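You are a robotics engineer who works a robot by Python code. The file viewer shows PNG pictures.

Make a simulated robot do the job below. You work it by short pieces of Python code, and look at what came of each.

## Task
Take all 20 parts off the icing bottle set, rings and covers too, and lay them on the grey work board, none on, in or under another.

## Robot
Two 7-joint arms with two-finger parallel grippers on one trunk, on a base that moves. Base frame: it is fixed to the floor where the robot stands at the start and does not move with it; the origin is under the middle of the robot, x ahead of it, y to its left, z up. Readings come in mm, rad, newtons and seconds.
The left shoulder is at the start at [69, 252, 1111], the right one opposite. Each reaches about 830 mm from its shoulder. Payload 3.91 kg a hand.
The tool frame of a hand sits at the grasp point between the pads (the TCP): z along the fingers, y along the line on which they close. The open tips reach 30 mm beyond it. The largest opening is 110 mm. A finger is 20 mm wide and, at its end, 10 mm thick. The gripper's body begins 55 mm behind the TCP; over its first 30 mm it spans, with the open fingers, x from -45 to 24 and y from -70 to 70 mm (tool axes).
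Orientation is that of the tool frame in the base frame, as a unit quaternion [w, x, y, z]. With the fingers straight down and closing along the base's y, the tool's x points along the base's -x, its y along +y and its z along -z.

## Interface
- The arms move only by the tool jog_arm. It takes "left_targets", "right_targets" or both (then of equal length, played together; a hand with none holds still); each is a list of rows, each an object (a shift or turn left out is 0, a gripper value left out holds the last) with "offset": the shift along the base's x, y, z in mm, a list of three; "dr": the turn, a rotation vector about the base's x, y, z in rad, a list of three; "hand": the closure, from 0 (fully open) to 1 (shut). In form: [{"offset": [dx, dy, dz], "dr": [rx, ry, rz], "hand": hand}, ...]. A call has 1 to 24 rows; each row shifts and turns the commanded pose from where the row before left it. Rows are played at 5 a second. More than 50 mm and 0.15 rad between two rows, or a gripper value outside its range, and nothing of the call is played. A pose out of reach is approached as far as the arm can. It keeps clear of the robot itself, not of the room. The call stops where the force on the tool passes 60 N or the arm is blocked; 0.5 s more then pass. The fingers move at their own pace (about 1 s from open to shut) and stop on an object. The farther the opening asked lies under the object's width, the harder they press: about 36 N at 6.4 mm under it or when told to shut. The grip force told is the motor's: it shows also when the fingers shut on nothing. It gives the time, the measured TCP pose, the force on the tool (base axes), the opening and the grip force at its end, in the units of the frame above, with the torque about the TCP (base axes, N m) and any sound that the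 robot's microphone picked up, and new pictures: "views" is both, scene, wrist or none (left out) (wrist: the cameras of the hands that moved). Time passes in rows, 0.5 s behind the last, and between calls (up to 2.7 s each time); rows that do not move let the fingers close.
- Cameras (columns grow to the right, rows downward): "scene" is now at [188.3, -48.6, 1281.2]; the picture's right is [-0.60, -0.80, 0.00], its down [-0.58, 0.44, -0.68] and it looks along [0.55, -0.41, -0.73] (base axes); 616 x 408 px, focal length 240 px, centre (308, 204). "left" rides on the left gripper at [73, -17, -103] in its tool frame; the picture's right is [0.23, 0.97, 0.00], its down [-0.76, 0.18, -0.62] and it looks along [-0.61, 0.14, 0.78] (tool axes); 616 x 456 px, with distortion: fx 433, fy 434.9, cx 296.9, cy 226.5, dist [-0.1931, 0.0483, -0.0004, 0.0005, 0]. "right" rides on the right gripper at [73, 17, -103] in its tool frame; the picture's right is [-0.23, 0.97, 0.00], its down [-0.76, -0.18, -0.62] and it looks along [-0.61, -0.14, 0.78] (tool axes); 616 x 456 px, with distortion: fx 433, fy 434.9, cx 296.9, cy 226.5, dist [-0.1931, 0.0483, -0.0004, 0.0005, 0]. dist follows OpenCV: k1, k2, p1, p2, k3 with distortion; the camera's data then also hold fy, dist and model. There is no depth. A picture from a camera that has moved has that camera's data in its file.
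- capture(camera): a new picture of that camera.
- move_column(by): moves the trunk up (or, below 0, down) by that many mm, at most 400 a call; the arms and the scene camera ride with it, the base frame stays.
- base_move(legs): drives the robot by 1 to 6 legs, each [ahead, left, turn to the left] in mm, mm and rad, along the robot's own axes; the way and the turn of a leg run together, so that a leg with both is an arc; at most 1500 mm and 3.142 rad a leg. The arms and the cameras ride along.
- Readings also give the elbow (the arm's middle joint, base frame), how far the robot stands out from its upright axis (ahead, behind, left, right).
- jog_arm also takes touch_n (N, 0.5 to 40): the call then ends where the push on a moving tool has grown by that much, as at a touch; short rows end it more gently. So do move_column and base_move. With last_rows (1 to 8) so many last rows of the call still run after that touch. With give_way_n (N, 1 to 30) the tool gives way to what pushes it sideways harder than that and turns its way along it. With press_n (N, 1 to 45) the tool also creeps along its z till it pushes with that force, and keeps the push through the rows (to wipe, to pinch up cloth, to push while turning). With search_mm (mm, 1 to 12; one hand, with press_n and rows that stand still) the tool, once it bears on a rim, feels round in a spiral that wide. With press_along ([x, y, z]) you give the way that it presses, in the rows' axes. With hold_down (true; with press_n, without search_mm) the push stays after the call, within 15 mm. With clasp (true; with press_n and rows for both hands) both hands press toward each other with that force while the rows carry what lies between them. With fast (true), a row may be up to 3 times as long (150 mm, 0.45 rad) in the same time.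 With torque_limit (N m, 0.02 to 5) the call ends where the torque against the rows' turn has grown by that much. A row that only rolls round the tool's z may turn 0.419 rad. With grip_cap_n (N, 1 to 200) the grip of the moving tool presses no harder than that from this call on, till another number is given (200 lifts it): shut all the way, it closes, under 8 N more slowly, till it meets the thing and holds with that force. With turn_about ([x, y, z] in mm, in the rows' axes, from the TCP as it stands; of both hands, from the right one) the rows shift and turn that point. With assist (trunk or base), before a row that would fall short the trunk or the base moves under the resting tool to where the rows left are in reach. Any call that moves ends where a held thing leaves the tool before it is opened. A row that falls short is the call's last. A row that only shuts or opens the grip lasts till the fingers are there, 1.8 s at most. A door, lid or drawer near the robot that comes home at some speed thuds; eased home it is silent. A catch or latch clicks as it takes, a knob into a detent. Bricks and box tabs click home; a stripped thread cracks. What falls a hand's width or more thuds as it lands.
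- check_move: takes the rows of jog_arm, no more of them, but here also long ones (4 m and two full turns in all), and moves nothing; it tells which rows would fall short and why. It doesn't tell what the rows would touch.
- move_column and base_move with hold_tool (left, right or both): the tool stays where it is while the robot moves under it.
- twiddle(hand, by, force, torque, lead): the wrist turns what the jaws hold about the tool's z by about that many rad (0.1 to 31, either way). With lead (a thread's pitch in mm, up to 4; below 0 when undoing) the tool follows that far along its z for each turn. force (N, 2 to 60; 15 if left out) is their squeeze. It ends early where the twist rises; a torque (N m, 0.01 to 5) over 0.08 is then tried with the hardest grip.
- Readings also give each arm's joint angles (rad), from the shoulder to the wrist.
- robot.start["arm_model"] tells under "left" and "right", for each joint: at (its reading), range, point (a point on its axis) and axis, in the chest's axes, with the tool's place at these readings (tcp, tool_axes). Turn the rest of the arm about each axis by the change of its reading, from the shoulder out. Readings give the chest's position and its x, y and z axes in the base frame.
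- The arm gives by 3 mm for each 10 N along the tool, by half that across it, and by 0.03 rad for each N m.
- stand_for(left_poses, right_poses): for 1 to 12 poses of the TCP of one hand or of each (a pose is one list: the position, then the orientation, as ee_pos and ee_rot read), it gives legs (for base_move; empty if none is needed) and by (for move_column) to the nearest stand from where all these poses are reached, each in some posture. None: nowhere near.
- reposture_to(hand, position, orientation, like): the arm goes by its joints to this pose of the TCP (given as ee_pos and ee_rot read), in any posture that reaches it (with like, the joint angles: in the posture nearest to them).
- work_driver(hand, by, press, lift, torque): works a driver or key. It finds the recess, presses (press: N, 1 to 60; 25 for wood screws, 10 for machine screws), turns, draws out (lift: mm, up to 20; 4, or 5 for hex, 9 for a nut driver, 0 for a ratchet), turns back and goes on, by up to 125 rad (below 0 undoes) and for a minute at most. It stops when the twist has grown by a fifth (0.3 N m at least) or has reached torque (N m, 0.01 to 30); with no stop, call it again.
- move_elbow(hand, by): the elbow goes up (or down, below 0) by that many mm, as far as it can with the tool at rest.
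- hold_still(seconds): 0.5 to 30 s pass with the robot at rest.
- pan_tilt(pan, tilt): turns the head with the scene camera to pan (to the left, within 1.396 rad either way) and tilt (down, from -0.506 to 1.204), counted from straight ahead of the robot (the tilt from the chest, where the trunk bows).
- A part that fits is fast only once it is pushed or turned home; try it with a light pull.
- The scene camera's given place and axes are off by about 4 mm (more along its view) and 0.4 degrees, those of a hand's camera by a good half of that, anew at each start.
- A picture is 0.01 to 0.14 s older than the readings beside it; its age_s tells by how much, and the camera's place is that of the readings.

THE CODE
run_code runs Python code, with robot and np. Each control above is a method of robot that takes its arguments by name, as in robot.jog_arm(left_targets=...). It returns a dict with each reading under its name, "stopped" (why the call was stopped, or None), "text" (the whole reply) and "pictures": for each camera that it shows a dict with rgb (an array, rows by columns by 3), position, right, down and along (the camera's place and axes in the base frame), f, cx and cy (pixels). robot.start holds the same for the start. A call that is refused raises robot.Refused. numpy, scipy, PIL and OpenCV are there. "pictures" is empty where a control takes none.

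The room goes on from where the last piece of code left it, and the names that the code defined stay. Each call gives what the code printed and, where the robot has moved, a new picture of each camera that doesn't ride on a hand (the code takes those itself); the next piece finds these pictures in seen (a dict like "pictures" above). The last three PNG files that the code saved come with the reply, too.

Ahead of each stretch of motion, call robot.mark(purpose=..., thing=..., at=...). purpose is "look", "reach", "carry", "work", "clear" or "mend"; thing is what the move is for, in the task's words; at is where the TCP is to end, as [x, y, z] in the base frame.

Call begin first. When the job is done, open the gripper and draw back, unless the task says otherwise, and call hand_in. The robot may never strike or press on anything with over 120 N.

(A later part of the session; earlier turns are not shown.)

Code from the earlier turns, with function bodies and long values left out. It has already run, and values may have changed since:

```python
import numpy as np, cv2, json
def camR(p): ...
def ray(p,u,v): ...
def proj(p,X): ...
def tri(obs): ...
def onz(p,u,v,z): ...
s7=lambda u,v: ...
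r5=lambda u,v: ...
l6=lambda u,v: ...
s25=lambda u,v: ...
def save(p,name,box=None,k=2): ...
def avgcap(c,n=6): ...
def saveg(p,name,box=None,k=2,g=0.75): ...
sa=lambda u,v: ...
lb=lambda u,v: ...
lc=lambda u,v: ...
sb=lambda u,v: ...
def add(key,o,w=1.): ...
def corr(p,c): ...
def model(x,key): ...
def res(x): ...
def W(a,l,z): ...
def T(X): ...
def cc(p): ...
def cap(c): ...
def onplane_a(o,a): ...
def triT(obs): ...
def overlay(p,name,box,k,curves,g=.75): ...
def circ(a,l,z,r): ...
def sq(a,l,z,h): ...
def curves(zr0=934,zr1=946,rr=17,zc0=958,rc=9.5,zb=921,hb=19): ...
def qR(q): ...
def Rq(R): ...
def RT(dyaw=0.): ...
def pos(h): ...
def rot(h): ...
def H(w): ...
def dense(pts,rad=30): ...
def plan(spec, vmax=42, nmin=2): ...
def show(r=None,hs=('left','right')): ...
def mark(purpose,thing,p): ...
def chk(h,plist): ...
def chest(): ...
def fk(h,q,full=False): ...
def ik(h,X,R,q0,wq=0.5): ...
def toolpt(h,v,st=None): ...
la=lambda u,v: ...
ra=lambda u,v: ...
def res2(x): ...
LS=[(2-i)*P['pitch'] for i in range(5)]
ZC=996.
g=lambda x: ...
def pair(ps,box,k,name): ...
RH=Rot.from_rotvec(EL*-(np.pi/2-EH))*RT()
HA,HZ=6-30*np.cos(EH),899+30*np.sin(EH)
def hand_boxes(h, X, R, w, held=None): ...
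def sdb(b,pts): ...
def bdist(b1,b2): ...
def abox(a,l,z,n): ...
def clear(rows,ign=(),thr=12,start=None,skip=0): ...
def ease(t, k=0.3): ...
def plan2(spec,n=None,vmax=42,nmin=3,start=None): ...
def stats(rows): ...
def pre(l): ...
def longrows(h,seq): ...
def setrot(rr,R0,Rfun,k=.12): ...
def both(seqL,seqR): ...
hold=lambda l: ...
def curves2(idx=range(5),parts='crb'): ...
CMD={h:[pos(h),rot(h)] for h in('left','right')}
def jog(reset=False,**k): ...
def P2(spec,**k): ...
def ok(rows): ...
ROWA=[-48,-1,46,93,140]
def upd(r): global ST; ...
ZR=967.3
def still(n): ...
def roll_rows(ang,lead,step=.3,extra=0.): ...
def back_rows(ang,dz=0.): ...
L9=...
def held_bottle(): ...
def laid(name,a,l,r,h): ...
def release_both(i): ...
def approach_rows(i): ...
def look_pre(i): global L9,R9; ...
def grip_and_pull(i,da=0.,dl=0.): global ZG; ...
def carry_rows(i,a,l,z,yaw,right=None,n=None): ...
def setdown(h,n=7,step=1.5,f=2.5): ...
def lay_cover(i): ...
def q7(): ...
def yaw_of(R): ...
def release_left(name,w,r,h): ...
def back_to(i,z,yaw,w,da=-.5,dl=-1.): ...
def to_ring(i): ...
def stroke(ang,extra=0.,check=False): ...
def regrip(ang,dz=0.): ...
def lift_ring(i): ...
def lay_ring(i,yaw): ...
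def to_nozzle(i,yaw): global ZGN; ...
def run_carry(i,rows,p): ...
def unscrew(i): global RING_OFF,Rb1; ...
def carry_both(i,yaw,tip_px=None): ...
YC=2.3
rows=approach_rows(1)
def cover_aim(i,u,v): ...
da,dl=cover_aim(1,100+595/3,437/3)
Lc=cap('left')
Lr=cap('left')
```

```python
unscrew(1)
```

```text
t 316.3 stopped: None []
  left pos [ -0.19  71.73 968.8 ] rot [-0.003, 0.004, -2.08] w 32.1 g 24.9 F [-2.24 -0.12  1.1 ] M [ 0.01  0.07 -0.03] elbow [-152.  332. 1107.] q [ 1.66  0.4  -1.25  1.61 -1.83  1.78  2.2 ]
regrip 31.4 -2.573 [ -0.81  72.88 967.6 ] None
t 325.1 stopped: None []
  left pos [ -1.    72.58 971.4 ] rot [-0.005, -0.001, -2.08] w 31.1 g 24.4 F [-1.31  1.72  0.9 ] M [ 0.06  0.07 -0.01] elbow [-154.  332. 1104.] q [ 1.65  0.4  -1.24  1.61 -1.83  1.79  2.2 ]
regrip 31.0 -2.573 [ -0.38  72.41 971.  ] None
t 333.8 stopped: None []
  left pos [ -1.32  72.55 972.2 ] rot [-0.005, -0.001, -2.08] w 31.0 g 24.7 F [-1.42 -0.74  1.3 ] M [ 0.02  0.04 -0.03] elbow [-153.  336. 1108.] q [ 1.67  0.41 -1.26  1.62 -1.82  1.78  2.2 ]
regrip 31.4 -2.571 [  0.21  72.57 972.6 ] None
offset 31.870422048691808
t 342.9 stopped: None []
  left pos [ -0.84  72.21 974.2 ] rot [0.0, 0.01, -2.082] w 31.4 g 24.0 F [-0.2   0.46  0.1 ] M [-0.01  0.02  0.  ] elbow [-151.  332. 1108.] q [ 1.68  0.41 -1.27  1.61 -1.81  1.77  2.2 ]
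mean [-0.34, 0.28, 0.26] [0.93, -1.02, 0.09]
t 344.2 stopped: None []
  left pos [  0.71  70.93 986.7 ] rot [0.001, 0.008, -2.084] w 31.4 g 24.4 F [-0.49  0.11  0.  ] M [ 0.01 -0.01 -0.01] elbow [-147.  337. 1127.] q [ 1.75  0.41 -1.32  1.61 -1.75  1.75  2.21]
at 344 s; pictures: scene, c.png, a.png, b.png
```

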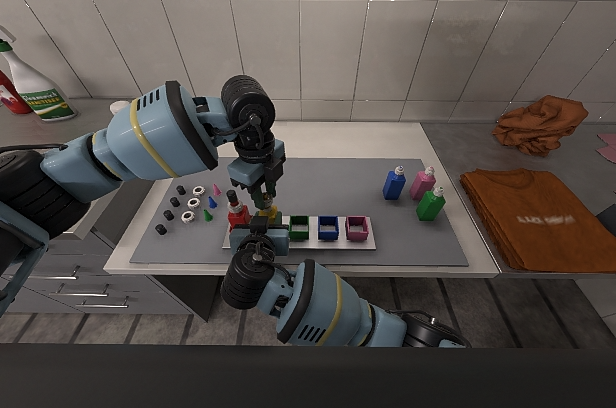

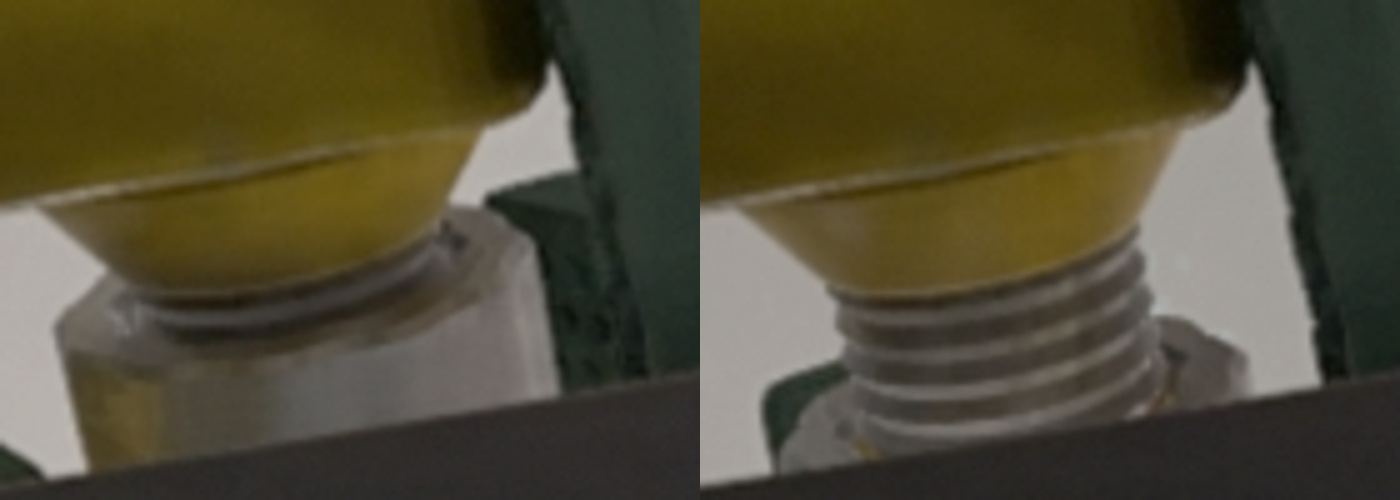

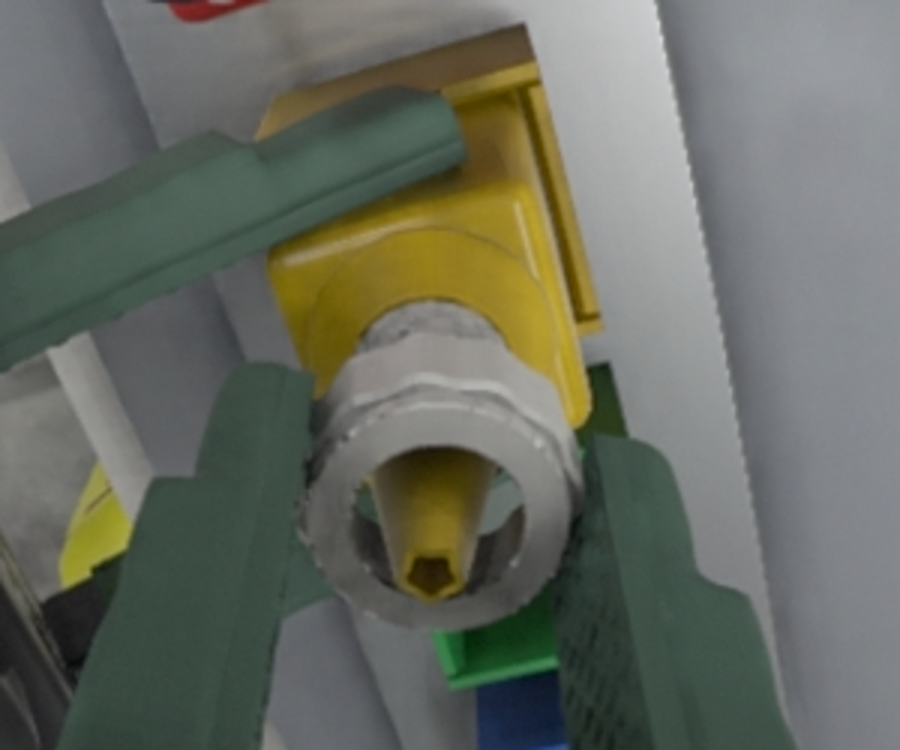

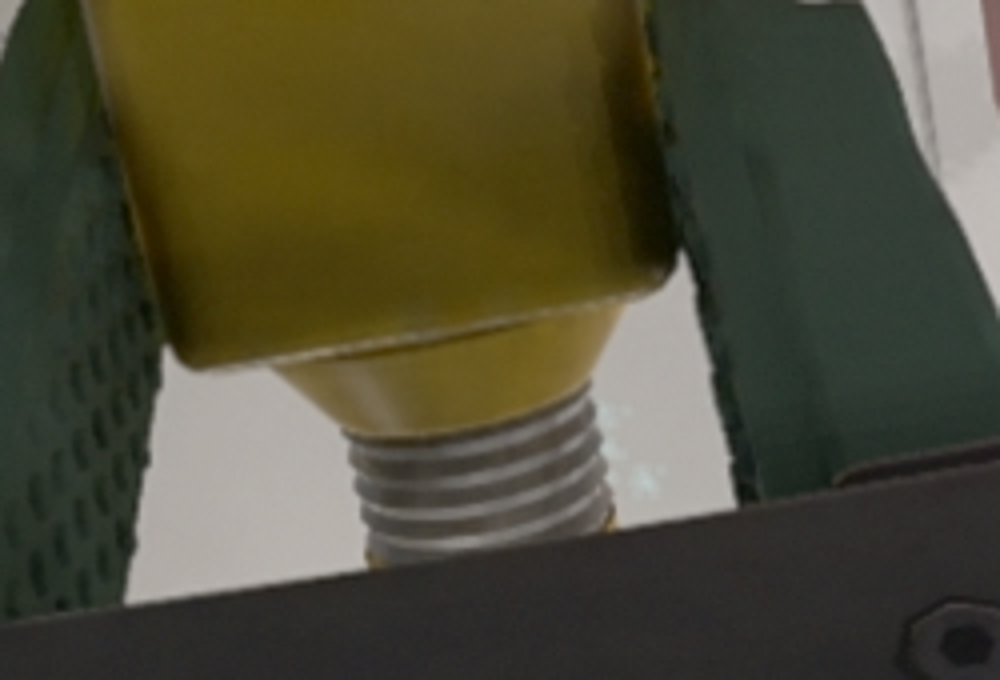

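```python
lay_ring(1,np.pi)
La=cap('left')
to_nozzle(1,np.pi)
overlay(La,'a.png',(0,0,616,456),2,[]); overlay(cap('left'),'b.png',(150,0,450,280),3,[])
```

```text
left_targets 16 step 41.1 turn 0.118
t 349.4 stopped: stopped in row 5 (left hand): the force on the tool changed by as much as was asked; the commanded pose now lies on the row's line, as far along as the tool got []
  left pos [ -0.25 304.95 860.5 ] rot [0.004, -0.002, 3.141] w 31.4 g 25.0 F [-0.23 -0.21 -0.4 ] M [ 0.01  0.01 -0.02] elbow [-248.  475. 1109.] q [ 1.57  0.92 -1.45  1.62 -1.8   1.41  0.7 ]
left_targets 16 step 41.8 turn 0.003
t 353.5 stopped: None []
  left pos [ -2.56  72.87 977.8 ] rot [-0.002, 0.009, 3.139] w 33.8 g 0.0 F [-0.83  0.4  -0.9 ] M [-0.01  0.01  0.04] elbow [-151.  340. 1142.] q [ 1.77  0.43 -1.4   1.62 -1.72  1.67  1.16]
at 354 s; pictures: scene, a.png, b.png
```

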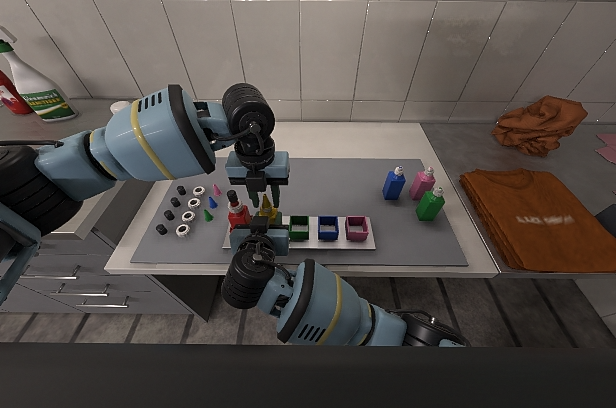

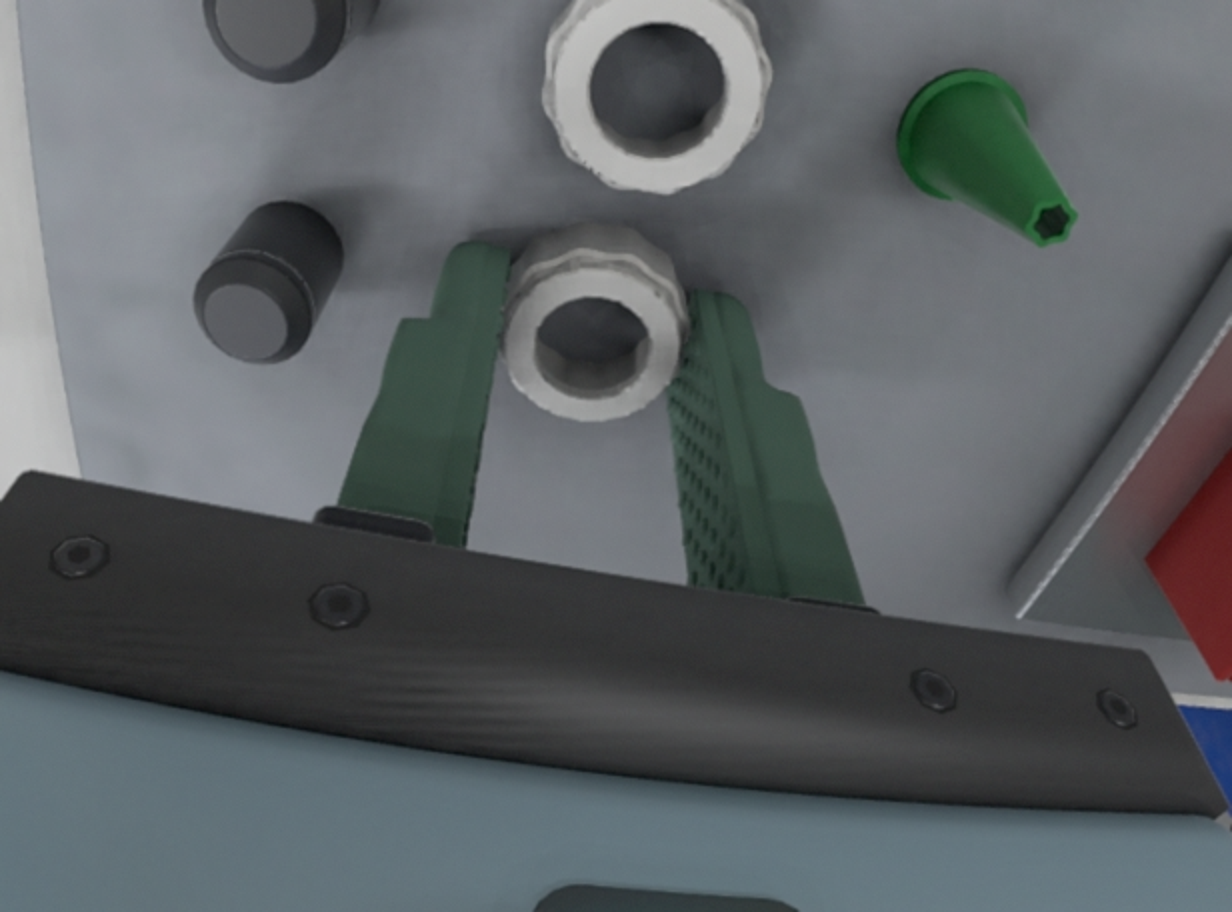

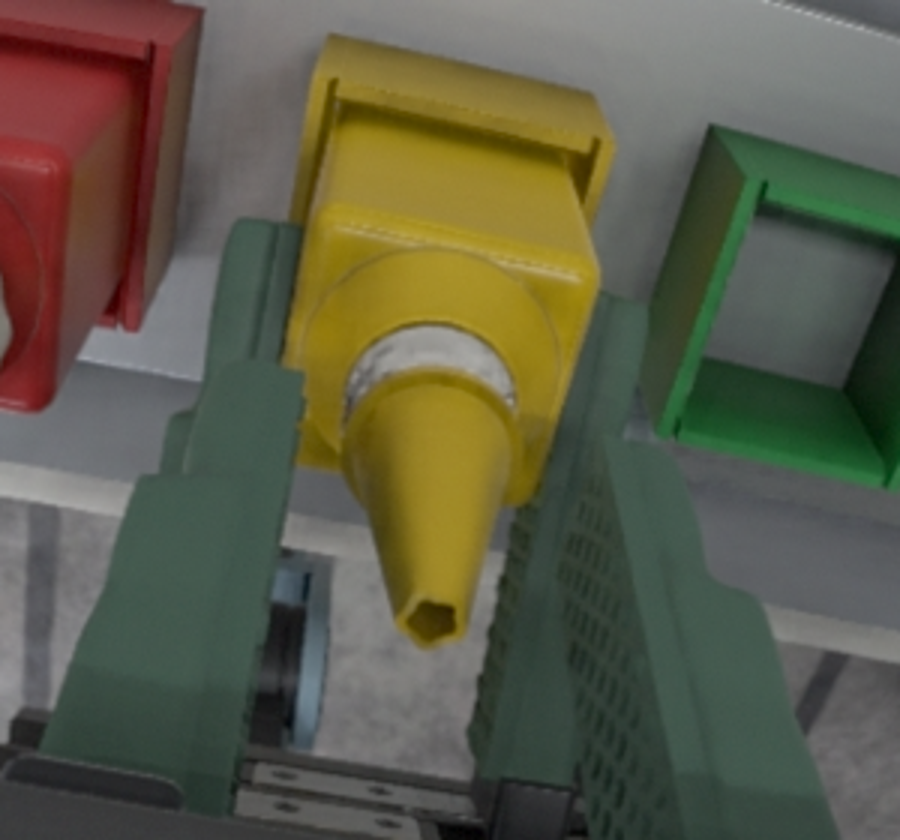

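```python
rows,p=carry_both(1,np.pi)
overlay(cap('left'),'a.png',(150,0,450,280),3,[])
```

```text
t 355.1 stopped: None []
  left pos [ -2.45  73.14 977.6 ] rot [-0.004, 0.005, 3.139] w 17.2 g 9.5 F [ 0.16  0.62 -0.3 ] M [ 0.04 -0.01 -0.02] elbow [-151.  340. 1142.] q [ 1.77  0.43 -1.4   1.62 -1.72  1.67  1.16]
  right pos [-20.33  72.77 911.6 ] rot [-0.0, -1.133, -0.001] w 39.5 g 23.3 F [ 0.27 -1.85 -0.5 ] M [-0.   -0.04 -0.03] elbow [-278. -215.  913.] q [ 0.92 -0.1  -1.19  1.64 -0.58 -1.5   1.16]
left_targets 24 step 24.6 turn 0.0
right_targets 24 step 37.1 turn 0.0
   near ('L-R', 'held', 'held') (7.2, 3)
   near ('L-R', 'tip', 'held') (10.2, 3)
bottle height when it first moves aside [[ 0.  -0.  43.8]
 [ 0.2 -4.6 66.7]]
at 355 s; pictures: scene, a.png
```

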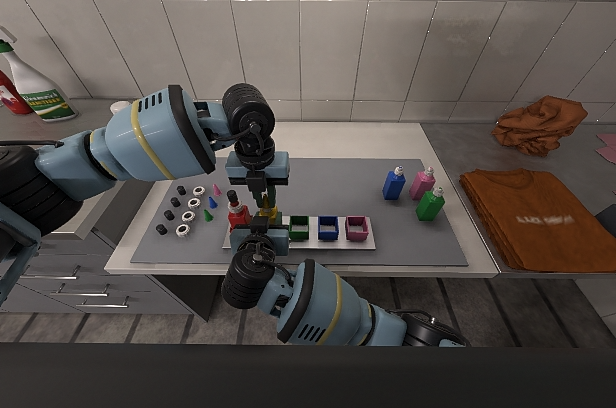

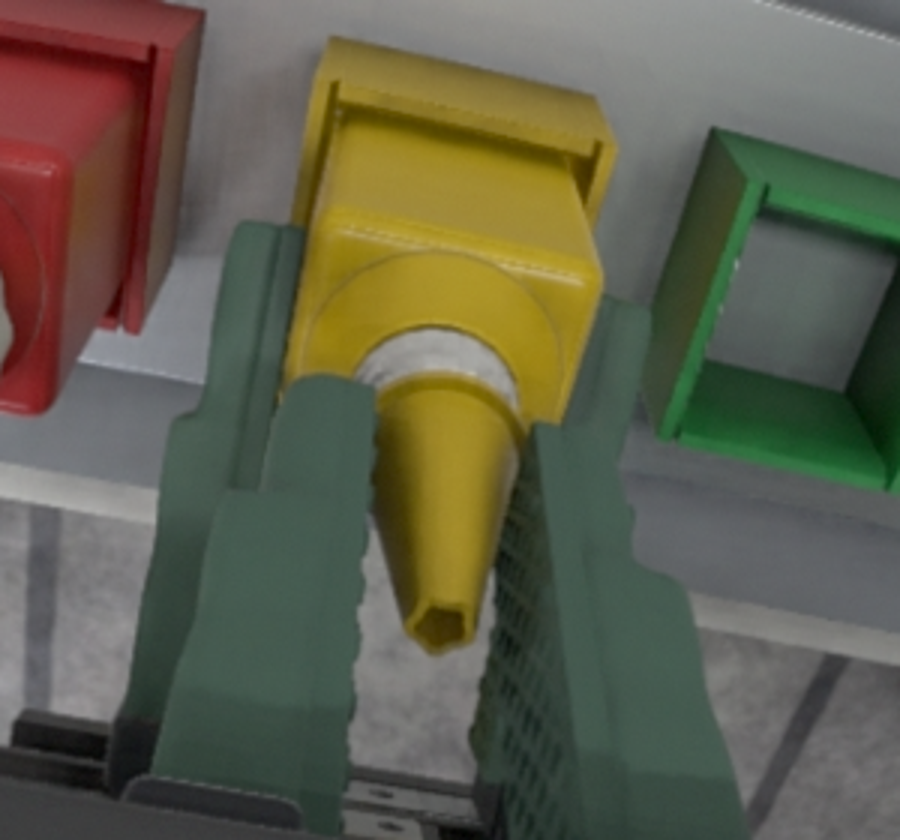

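```python
run_carry(1,rows,p)
```

```text
t 360.2 stopped: None []
  left pos [ -0.77 252.99 864.5 ] rot [-0.001, 0.006, 3.139] w 17.1 g 9.8 F [-0.28 -0.34 -0.1 ] M [-0.03 -0.   -0.02] elbow [-229.  454. 1101.] q [ 1.57  0.83 -1.44  1.66 -1.83  1.44  0.81]
  right pos [  45.19 -265.43  902.6 ] rot [0.002, -1.132, -0.001] w 39.5 g 23.8 F [ 0.09  0.04 -2.6 ] M [0.04 0.04 0.06] elbow [-348. -475.  942.] q [ 0.7   0.7  -0.67  2.03 -0.12 -1.03  0.99]
t 361.9 stopped: stopped in row 6 (left hand): the force on the tool changed by as much as was asked; the commanded pose now lies on the row's line, as far along as the tool got []
  left pos [ -1.57 252.32 861.7 ] rot [-0.004, 0.005, 3.139] w 17.1 g 9.9 F [ 0.06 -0.63  0.1 ] M [0.05 0.02 0.03] elbow [-231.  453. 1100.] q [ 1.56  0.83 -1.44  1.65 -1.84  1.44  0.81]
t 363.5 stopped: stopped in row 5 (right hand): the force on the tool changed by as much as was asked; the commanded pose now lies on the row's line, as far along as the tool got []
  right pos [  45.78 -264.29  897.7 ] rot [0.0, -1.135, 0.001] w 39.5 g 23.6 F [-0.98  0.    0.4 ] M [-0.04 -0.04 -0.01] elbow [-351. -472.  940.] q [ 0.69  0.69 -0.67  2.02 -0.13 -1.02  0.99]
at 363 s; pictures: scene, a.png, b.png
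```

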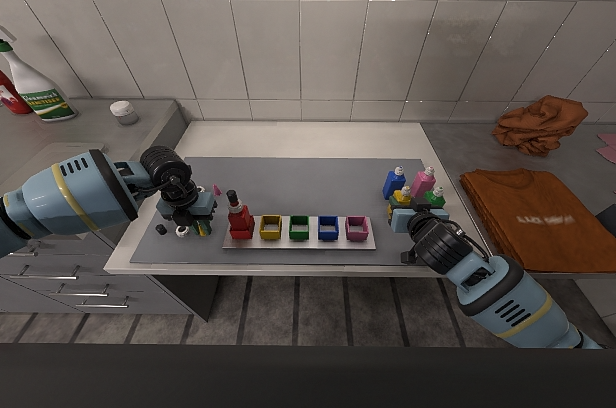

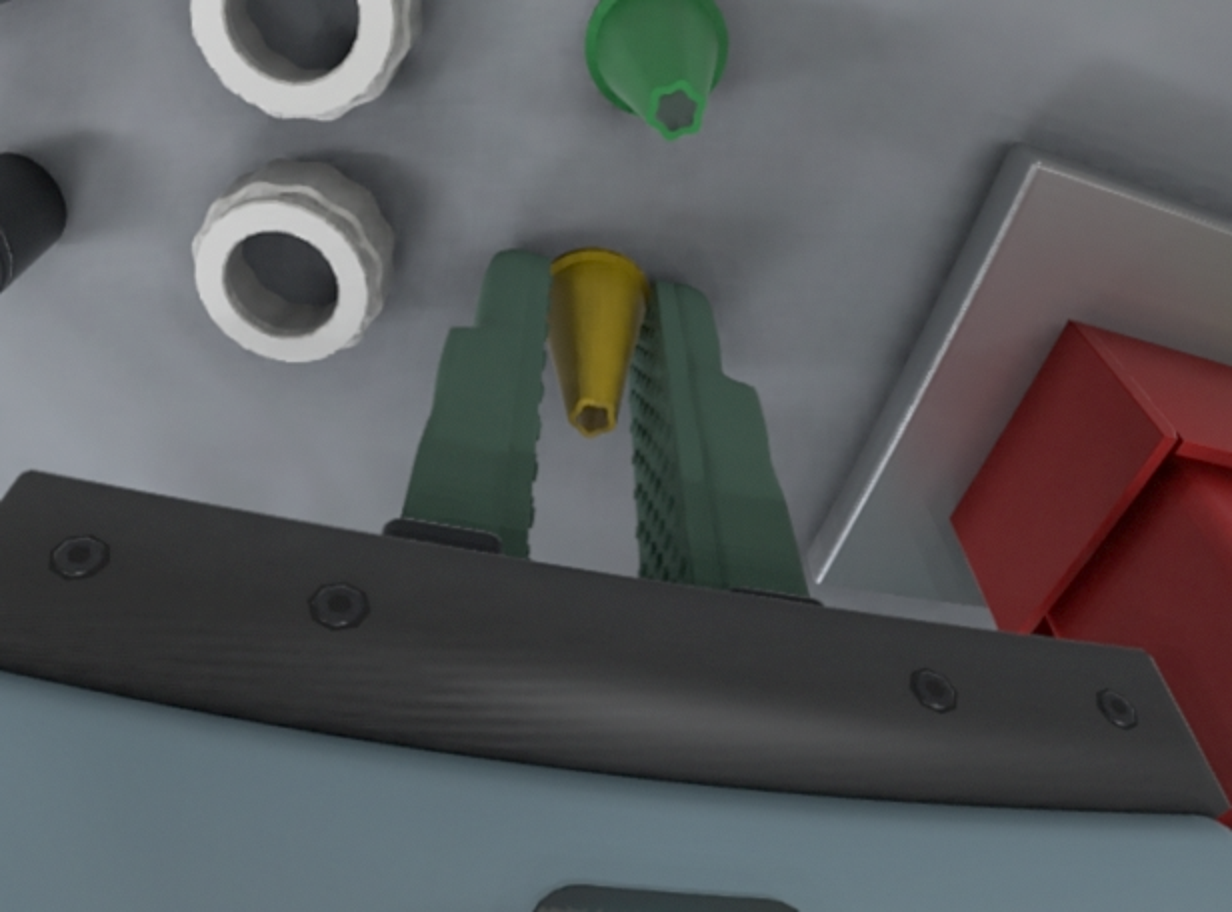

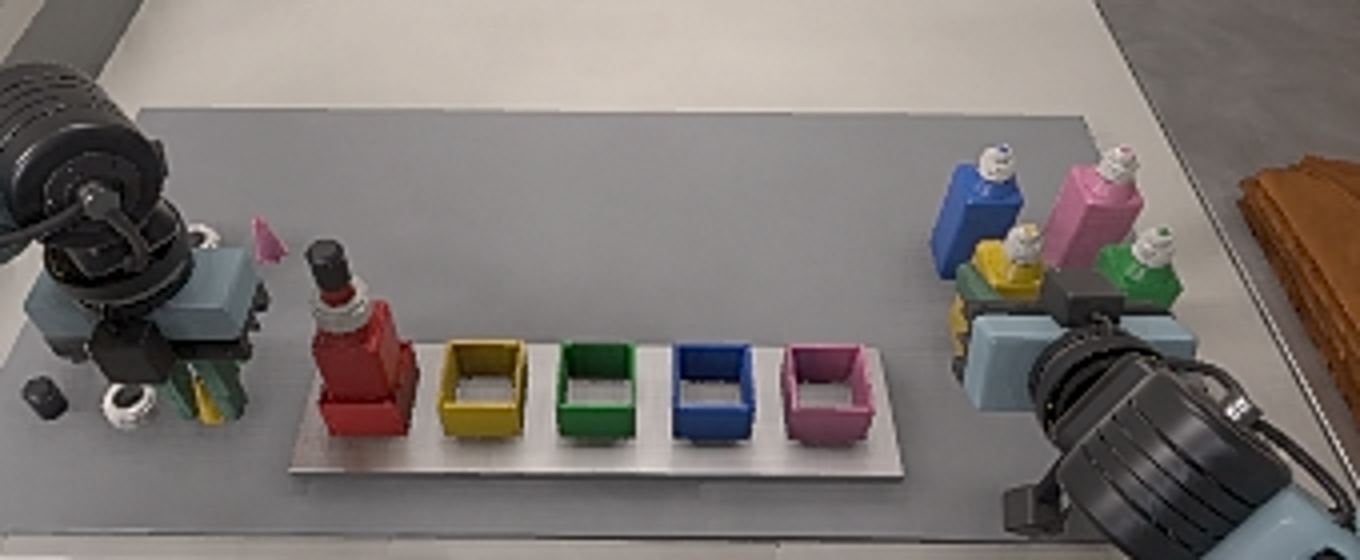

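```python
release_both(1)
cl=T(CMD['left'][0]); cr=T(CMD['right'][0]); l=LS[0]
rows=P2({'left':dict(pts=[(cl[0],cl[1],1046),(-1,l,1050),(-1,l,1028)],rad=[45,18],rots=[(RT(YC),.4,.95)],w=36,wat=.3),
         'right':dict(pts=[(cr[0]-60,cr[1],cr[2]+22),(HA-47,-215,HZ+22),pre(l+.3)],rad=[25,60],R=RH)},vmax=44)
stats(rows); clear(rows,thr=16,skip=3); print(ok(rows))
```

```text
left_targets 18 step 25.3 turn 0.112
right_targets 18 step 42.5 turn 0.0
   near ('left', 'tip', 'laid nozzle yellow') (5.0, 3)
   near ('right', 'tip', 'laid bottle yellow') (11.6, 3)
   near ('left', 'tip', 'cover red') (12.4, 17)
   near ('left', 'finger', 'laid nozzle yellow') (14.7, 3)
   near ('right', 'tip', 'bottle red') (15.9, 16)
True
at 364 s; pictures: scene
```

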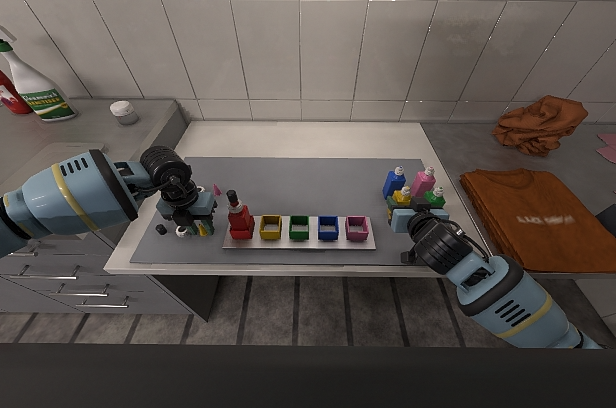

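```python
mark('reach','red bottle (to hold) and its cover',hold(LS[0]))
jog(**rows); show(); look_pre(0)
print(robot.check_move(**P2({'right':dict(pts=[(HA+.5,LS[0]+.4,HZ)],R=RH),'left':dict(pts=[(0,LS[0],ZC)],R=RT(YC))},n=5))['text'])
```

```text
t 368.8 stopped: None []
  left pos [  -0.91  143.8  1028.5 ] rot [0.001, -0.005, 2.297] w 36.0 g 0.0 F [ 0.98  0.76 -1.1 ] M [ 0.    0.02 -0.02] elbow [-168.  394. 1167.] q [ 1.84  0.6  -1.34  1.7  -1.63  1.75  0.23]
  right pos [-67.38 143.27 926.3 ] rot [-0.002, -1.135, -0.001] w 52.9 g 0.0 F [0.52 0.56 0.3 ] M [0.01 0.01 0.03] elbow [-258. -160.  949.] q [ 1.07 -0.26 -1.41  1.51 -0.48 -1.69  1.34]
every row is in reach
at 369 s; pictures: scene, a.png, b.png, c.png
```

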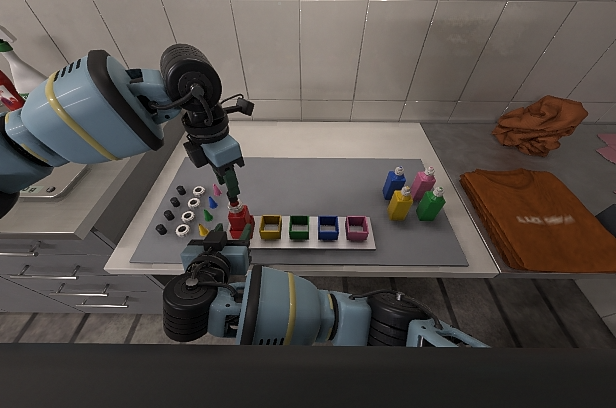

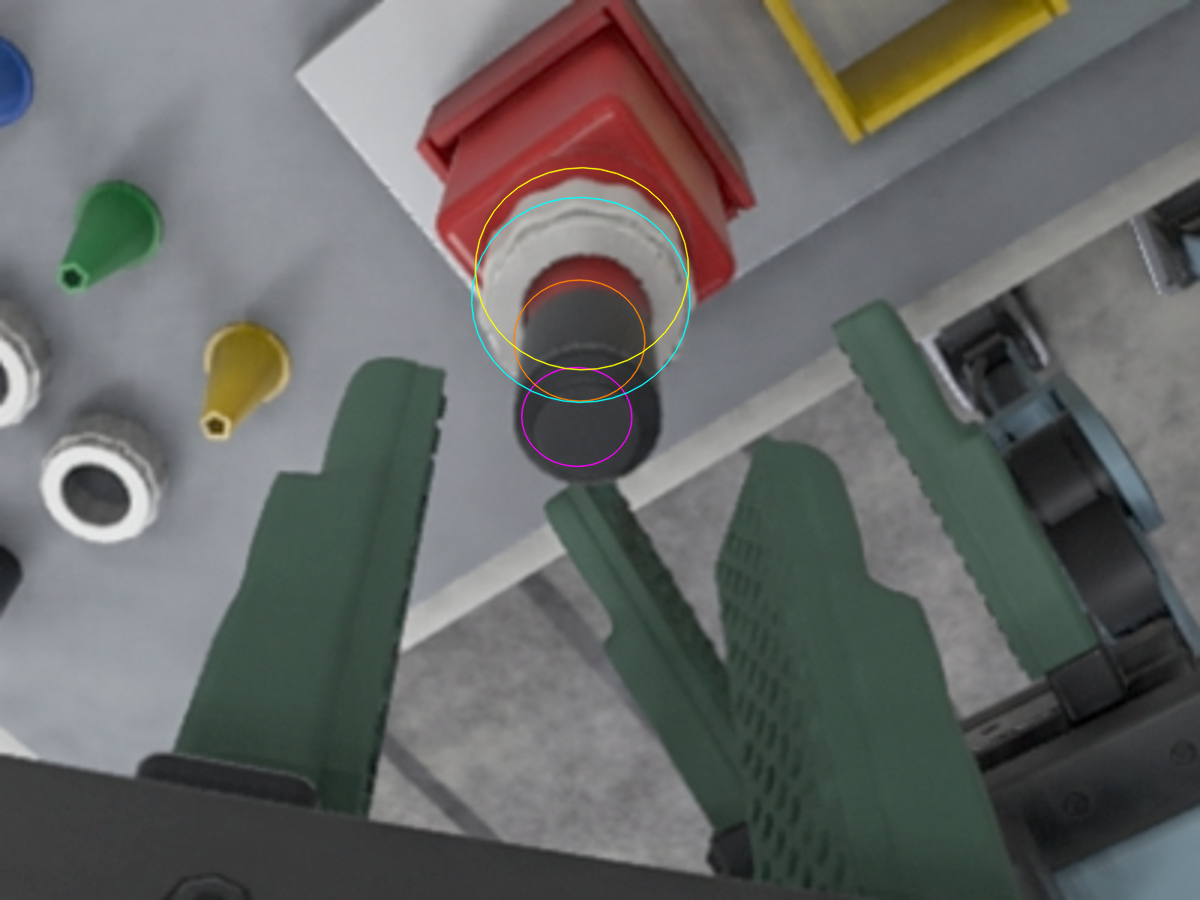

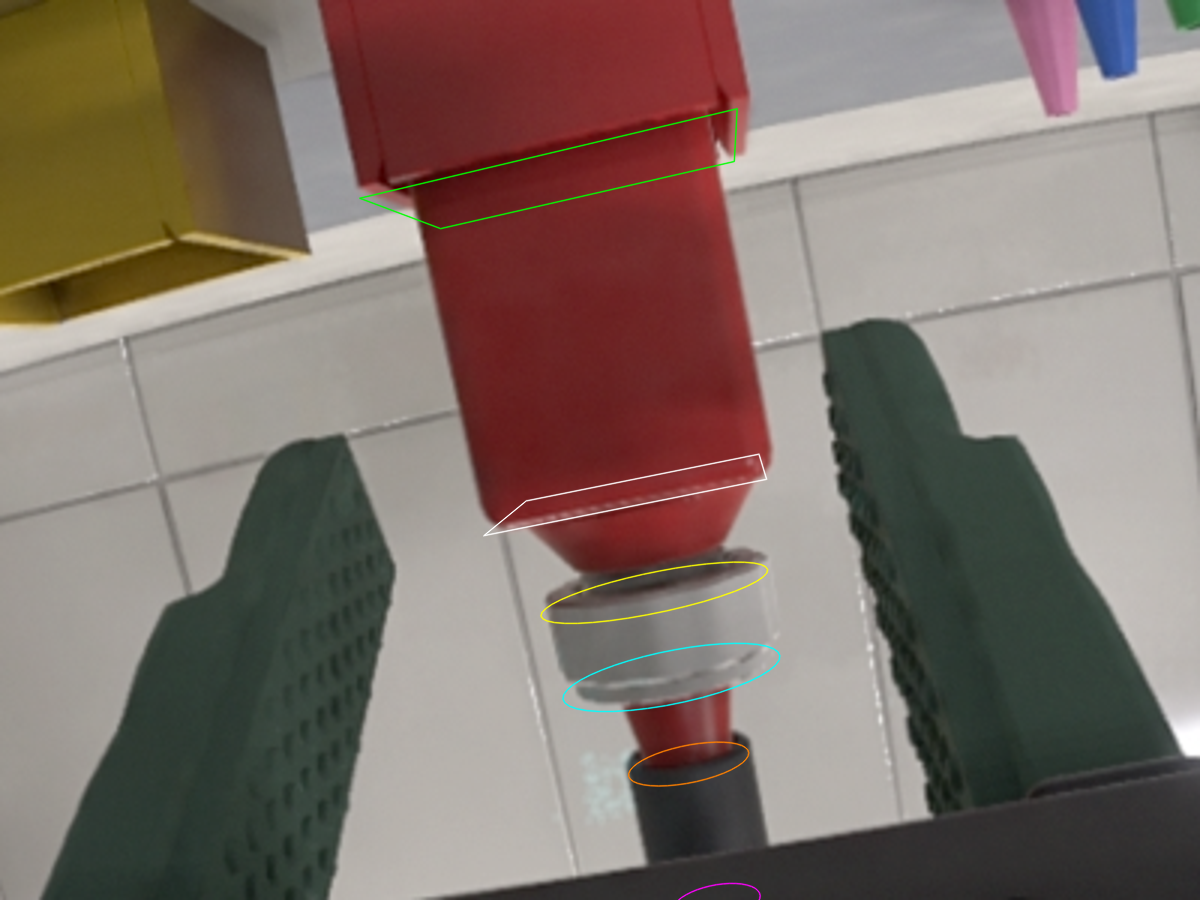

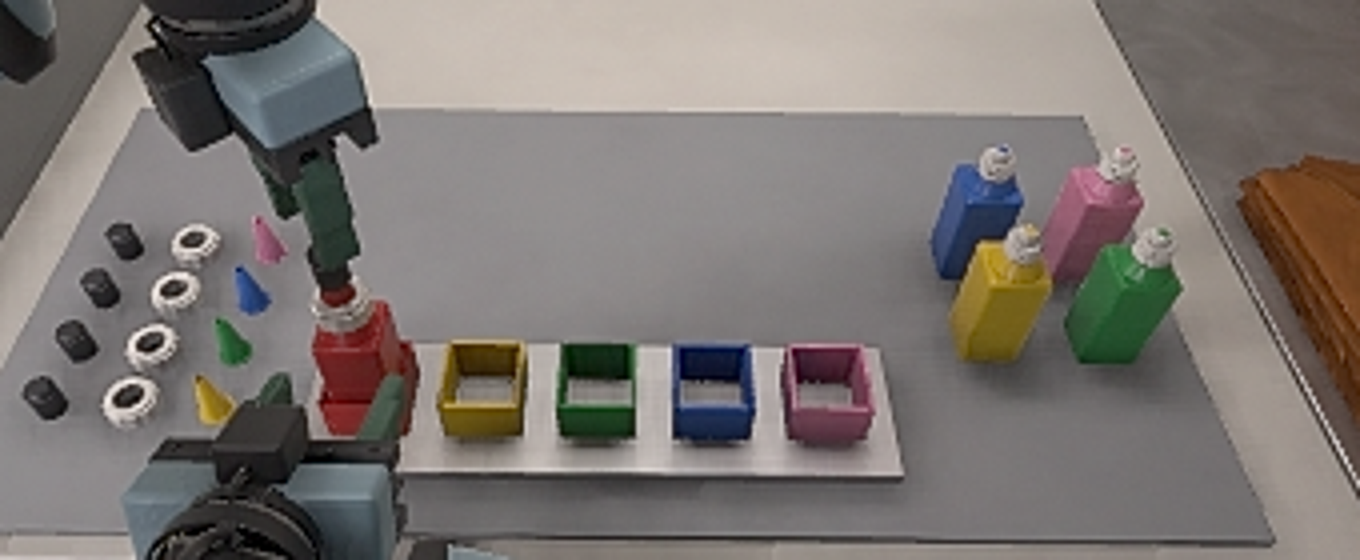

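```python
RSPOT={'cover':(105,62),'ring':(103,127),'nozzle':(103,188)}
def carry_rows(i,a,l,z,yaw,right=None,n=None):
    cl=T(CMD['left'][0])
    spec={'left':dict(pts=[(cl[0],cl[1],1040),(a,l,1025),(a,l,z)],rad=[18,60],rots=[(RT(yaw),.15,.9)],tspan=(0,.85) if right else (0,1))}
    if right: spec['right']=right
    turn=np.linalg.norm((RT(yaw)*CMD['left'][1].inv()).as_rotvec())
    return P2(spec,vmax=40,nmin=int(np.ceil(turn/.145/.75/.72)),n=n)
def back_to(i,z,yaw,w,da=-.5,dl=-1.):
    cl=T(CMD['left'][0]); l=T(pos('right'))[1]+dl
    y0=yaw_of(CMD['left'][1]); y0+=2*np.pi*np.round((yaw+1-y0)/2/np.pi)
    rows=P2({'left':dict(pts=[(cl[0],cl[1],1025),(da,l,1040),(da,l,z)],rad=[60,22],R=None,w=w,wat=.3)},vmax=40,nmin=min(24,int(np.ceil(abs(yaw-y0)/.14/.8))+3))
    setrot(rows['left_targets'][2:-1],CMD['left'][1],lambda u:RT(y0+(yaw-y0)*u),k=.15)
    return rows,(da,l,z)
HZ-=1
da,dl=cover_aim(0,100+585/3,432/3)
grip_and_pull(0,da,dl)
Lc=cap('left')
ROWA[0],LCOV=RSPOT['cover']
lay_cover(0)
overlay(Lc,'a.png',(150,0,450,250),3,[]); overlay(cap('left'),'b.png',(0,0,616,456),2,[])
```

```text
cover [ -2.31 143.91 985.4 ] aim [  -2.41  143.61 1028.15]
t 371.5 stopped: None []
  left pos [ -0.67 143.26 996.1 ] rot [-0.004, 0.004, 2.297] w 18.9 g 24.2 F [0.46 0.2  0.7 ] M [-0.04 -0.04 -0.02] elbow [-175.  400. 1148.] q [ 1.79  0.61 -1.36  1.71 -1.68  1.7   0.22]
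  right pos [-22.19 143.47 911.5 ] rot [0.0, -1.135, -0.001] w 39.5 g 21.7 F [-0.74  0.44  0.1 ] M [-0.01 -0.    0.  ] elbow [-245. -160.  957.] q [ 1.1  -0.27 -1.36  1.37 -0.46 -1.55  1.36]
t 373.1 stopped: None [('heard', 'pop')]
  left pos [  -0.49  143.11 1014.7 ] rot [-0.004, 0.004, 2.297] w 19.0 g 23.9 F [-0.01 -0.22 -0.2 ] M [ 0.02  0.01 -0.01] elbow [-170.  394. 1157.] q [ 1.82  0.61 -1.35  1.7  -1.65  1.73  0.23]
  right pos [-22.38 143.38 911.5 ] rot [0.0, -1.135, -0.001] w 39.5 g 21.4 F [-0.88 -0.72  0.6 ] M [-0.03  0.03 -0.01] elbow [-245. -160.  957.] q [ 1.1  -0.27 -1.36  1.37 -0.45 -1.55  1.36]
left_targets 12 step 37.0 turn 0.133
t 377.2 stopped: stopped in row 5 (left hand): the force on the tool changed by as much as was asked; the commanded pose now lies on the row's line, as far along as the tool got []
  left pos [105.02  62.29 863.9 ] rot [-0.003, 0.002, 1.402] w 19.0 g 23.8 F [-0.36  0.06  0.6 ] M [ 0.03 -0.01  0.02] elbow [-139.  248. 1102.] q [ 1.68  0.14 -1.5   0.88 -1.79  1.43 -1.  ]
at 377 s; pictures: scene, a.png, b.png
```

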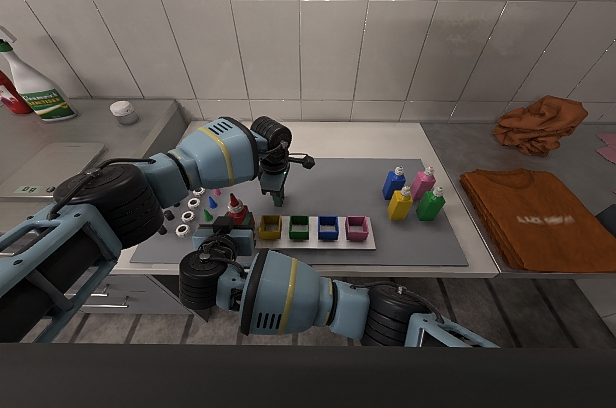

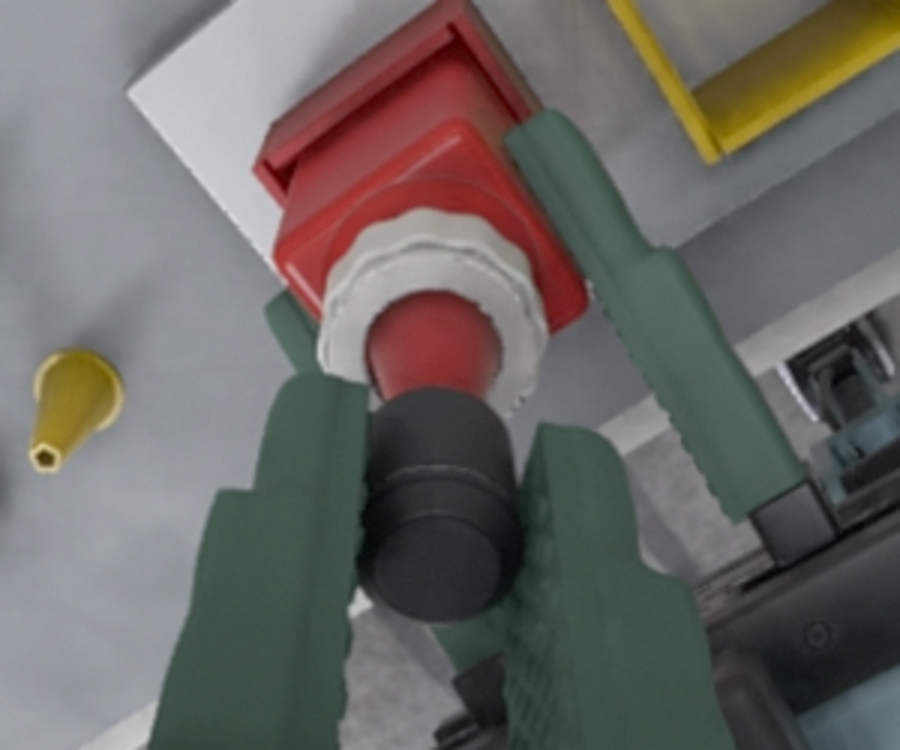

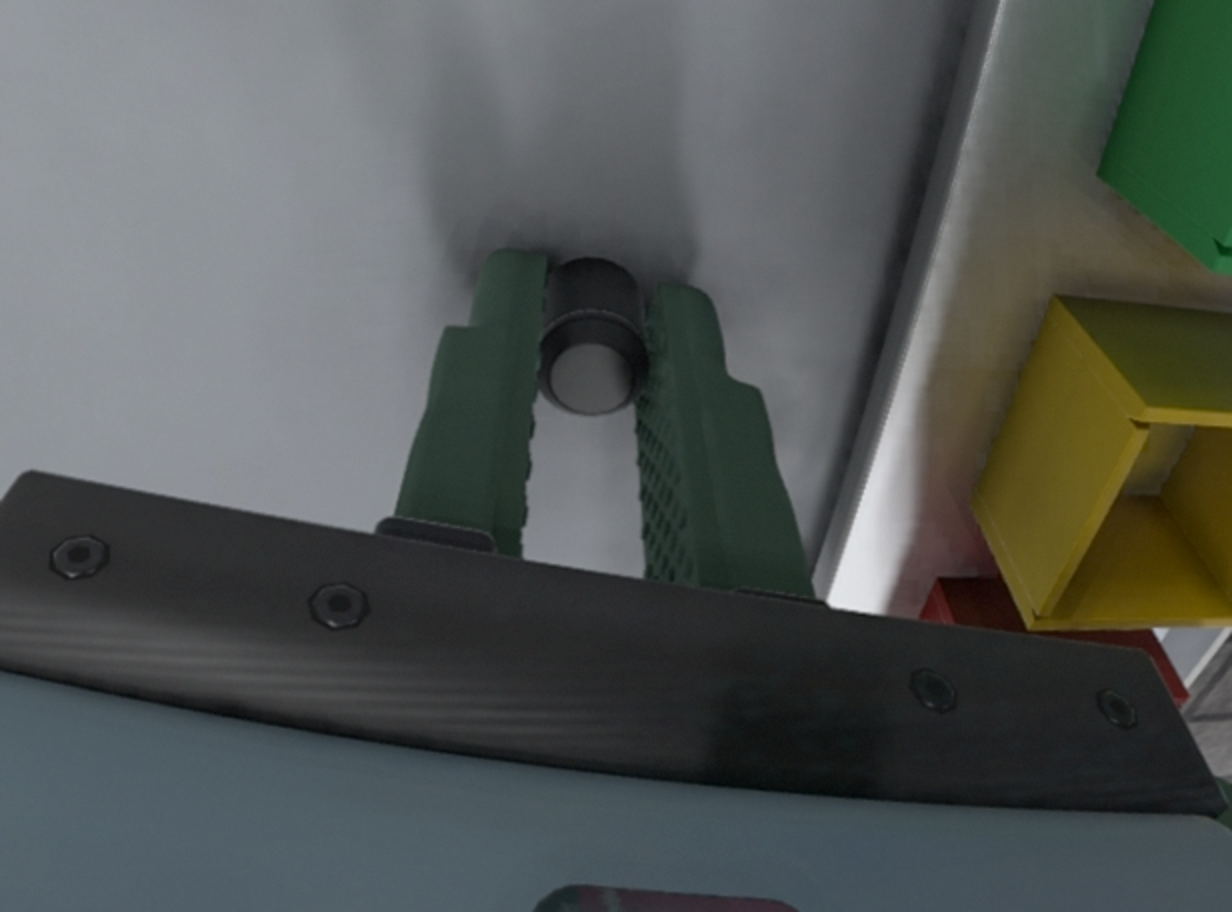

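```python
release_left('cover of the red bottle',30,10,24)
rows,p=back_to(0,ZR,-.5,46,da=-.7,dl=-.5); stats(rows); clear(rows,thr=25,skip=3,ign=('ring red',)); print(ok(rows))
```

```text
left_targets 20 step 26.3 turn 0.132
   near ('left', 'tip', 'laid cover of the red bottle') (7.2, 3)
   near ('left', 'tip', 'nozzle red') (11.0, 18)
   near ('left', 'finger', 'nozzle red') (11.0, 18)
   near ('L-R', 'tip', 'finger') (12.2, 19)
   near ('left', 'tip', 'bottle red') (17.3, 19)
   near ('L-R', 'tip', 'tip') (21.0, 19)
   near ('L-R', 'finger', 'bar') (24.8, 19)
True
at 378 s; pictures: scene
```

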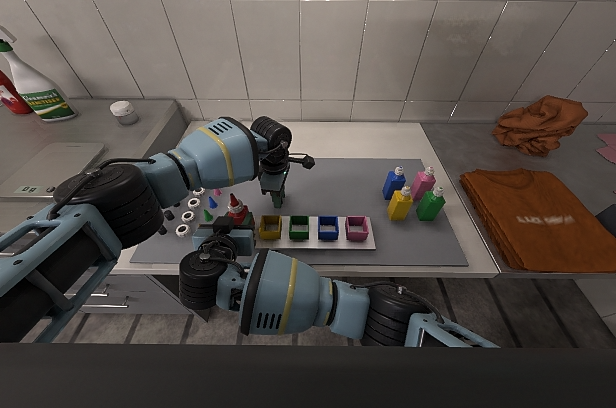

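```python
mark('reach','ring of the red bottle',p)
jog(**rows); show()
Lr=cap('left'); overlay(Lr,'a.png',(0,0,616,456),2,[]); Rb0=cap('right')
```

```text
t 382.1 stopped: None []
  left pos [ -0.47 142.8  966.1 ] rot [0.0, -0.002, -0.497] w 45.8 g 0.1 F [-0.2  -0.53  0.5 ] M [0.   0.02 0.  ] elbow [-174.  399. 1149.] q [ 1.8   0.61 -1.47  1.7  -1.69  1.61 -2.57]
  right pos [-22.29 143.2  911.5 ] rot [0.0, -1.135, -0.001] w 39.5 g 21.0 F [-0.52  0.43  0.  ] M [0.01 0.02 0.02] elbow [-249. -159.  957.] q [ 1.1  -0.27 -1.36  1.38 -0.45 -1.55  1.35]
at 382 s; pictures: scene, a.png
```

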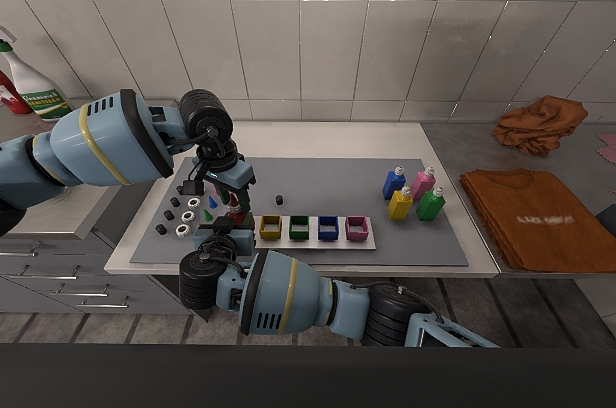

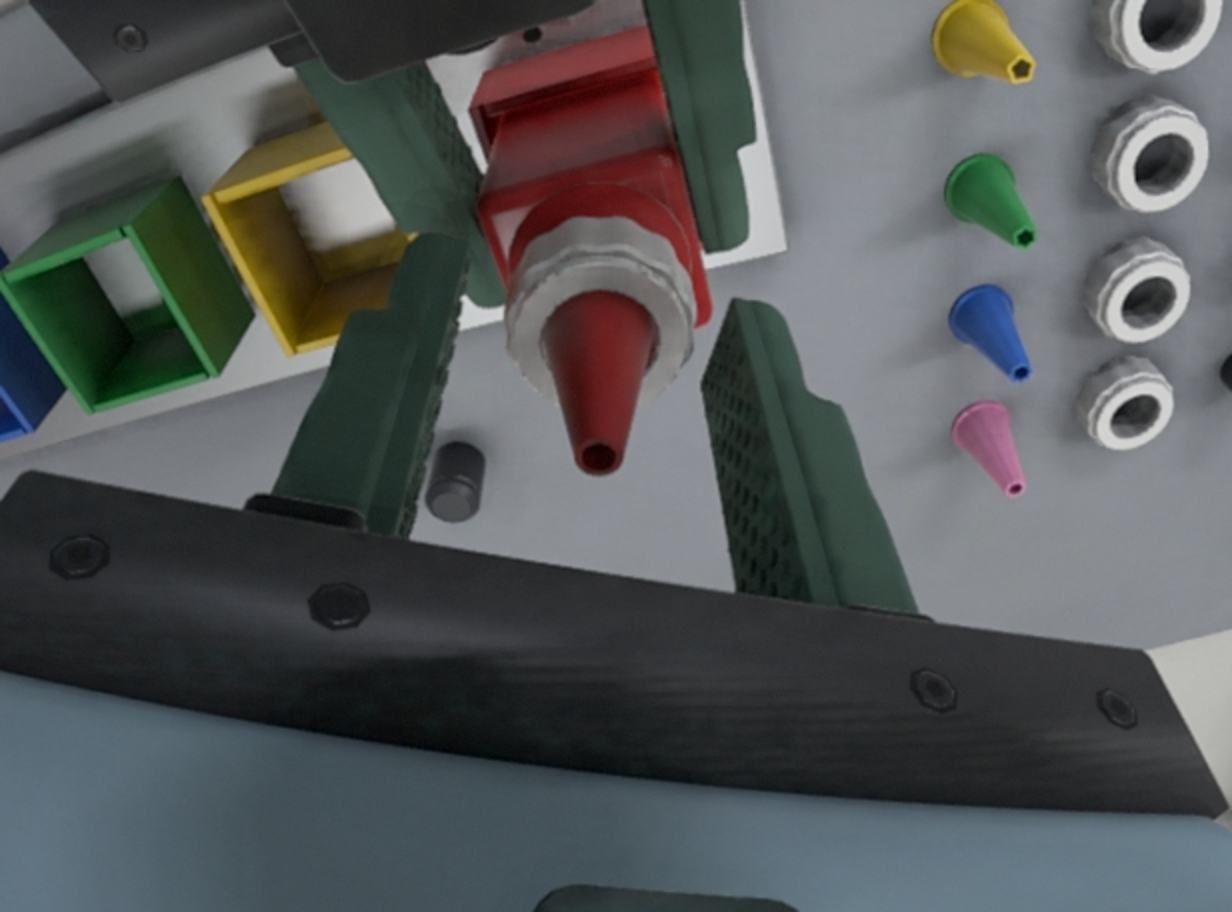

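```python
unscrew(0)
```

```text
t 387.4 stopped: None []
  left pos [ -2.   142.56 969.8 ] rot [-0.004, -0.003, -1.982] w 32.1 g 24.0 F [-2.3   0.51  1.1 ] M [ 0.04  0.02 -0.02] elbow [-178.  389. 1108.] q [ 1.63  0.58 -1.23  1.69 -1.81  1.76  2.2 ]
regrip 31.7 -2.569 [ -0.62 143.39 969.  ] None
t 396.3 stopped: None []
  left pos [ -1.26 142.12 971.2 ] rot [-0.003, 0.002, -1.982] w 31.7 g 24.5 F [-2.17  1.45  2.3 ] M [ 0.03 -0.01  0.  ] elbow [-178.  391. 1108.] q [ 1.65  0.58 -1.24  1.7  -1.8   1.76  2.2 ]
regrip 31.6 -2.573 [  0.46 142.44 969.2 ] None
t 405.1 stopped: None []
  left pos [ -0.16 142.6  972.3 ] rot [-0.003, 0.002, -1.98] w 31.4 g 25.1 F [-2.34  1.59  0.4 ] M [ 0.    0.07 -0.02] elbow [-176.  390. 1113.] q [ 1.65  0.58 -1.24  1.69 -1.8   1.76  2.2 ]
regrip 31.3 -2.571 [ -0.97 142.46 971.6 ] None
offset 30.870422048691808
t 414.2 stopped: None []
  left pos [ -0.57 140.56 973.1 ] rot [0.002, 0.003, -1.98] w 31.2 g 24.7 F [-0.89  2.01 -0.7 ] M [0.01 0.03 0.  ] elbow [-176.  390. 1114.] q [ 1.66  0.59 -1.25  1.7  -1.78  1.76  2.21]
mean [-0.28, 1.68, -0.01] [-0.03, -1.45, 0.69]
t 415.4 stopped: None []
  left pos [ -0.49 142.35 987.  ] rot [0.0, 0.0, -1.98] w 31.2 g 24.9 F [ 0.08 -0.18  0.6 ] M [ 0.    0.02 -0.02] elbow [-176.  386. 1120.] q [ 1.68  0.59 -1.24  1.7  -1.77  1.78  2.21]
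at 415 s; pictures: scene, c.png, a.png, b.png
```

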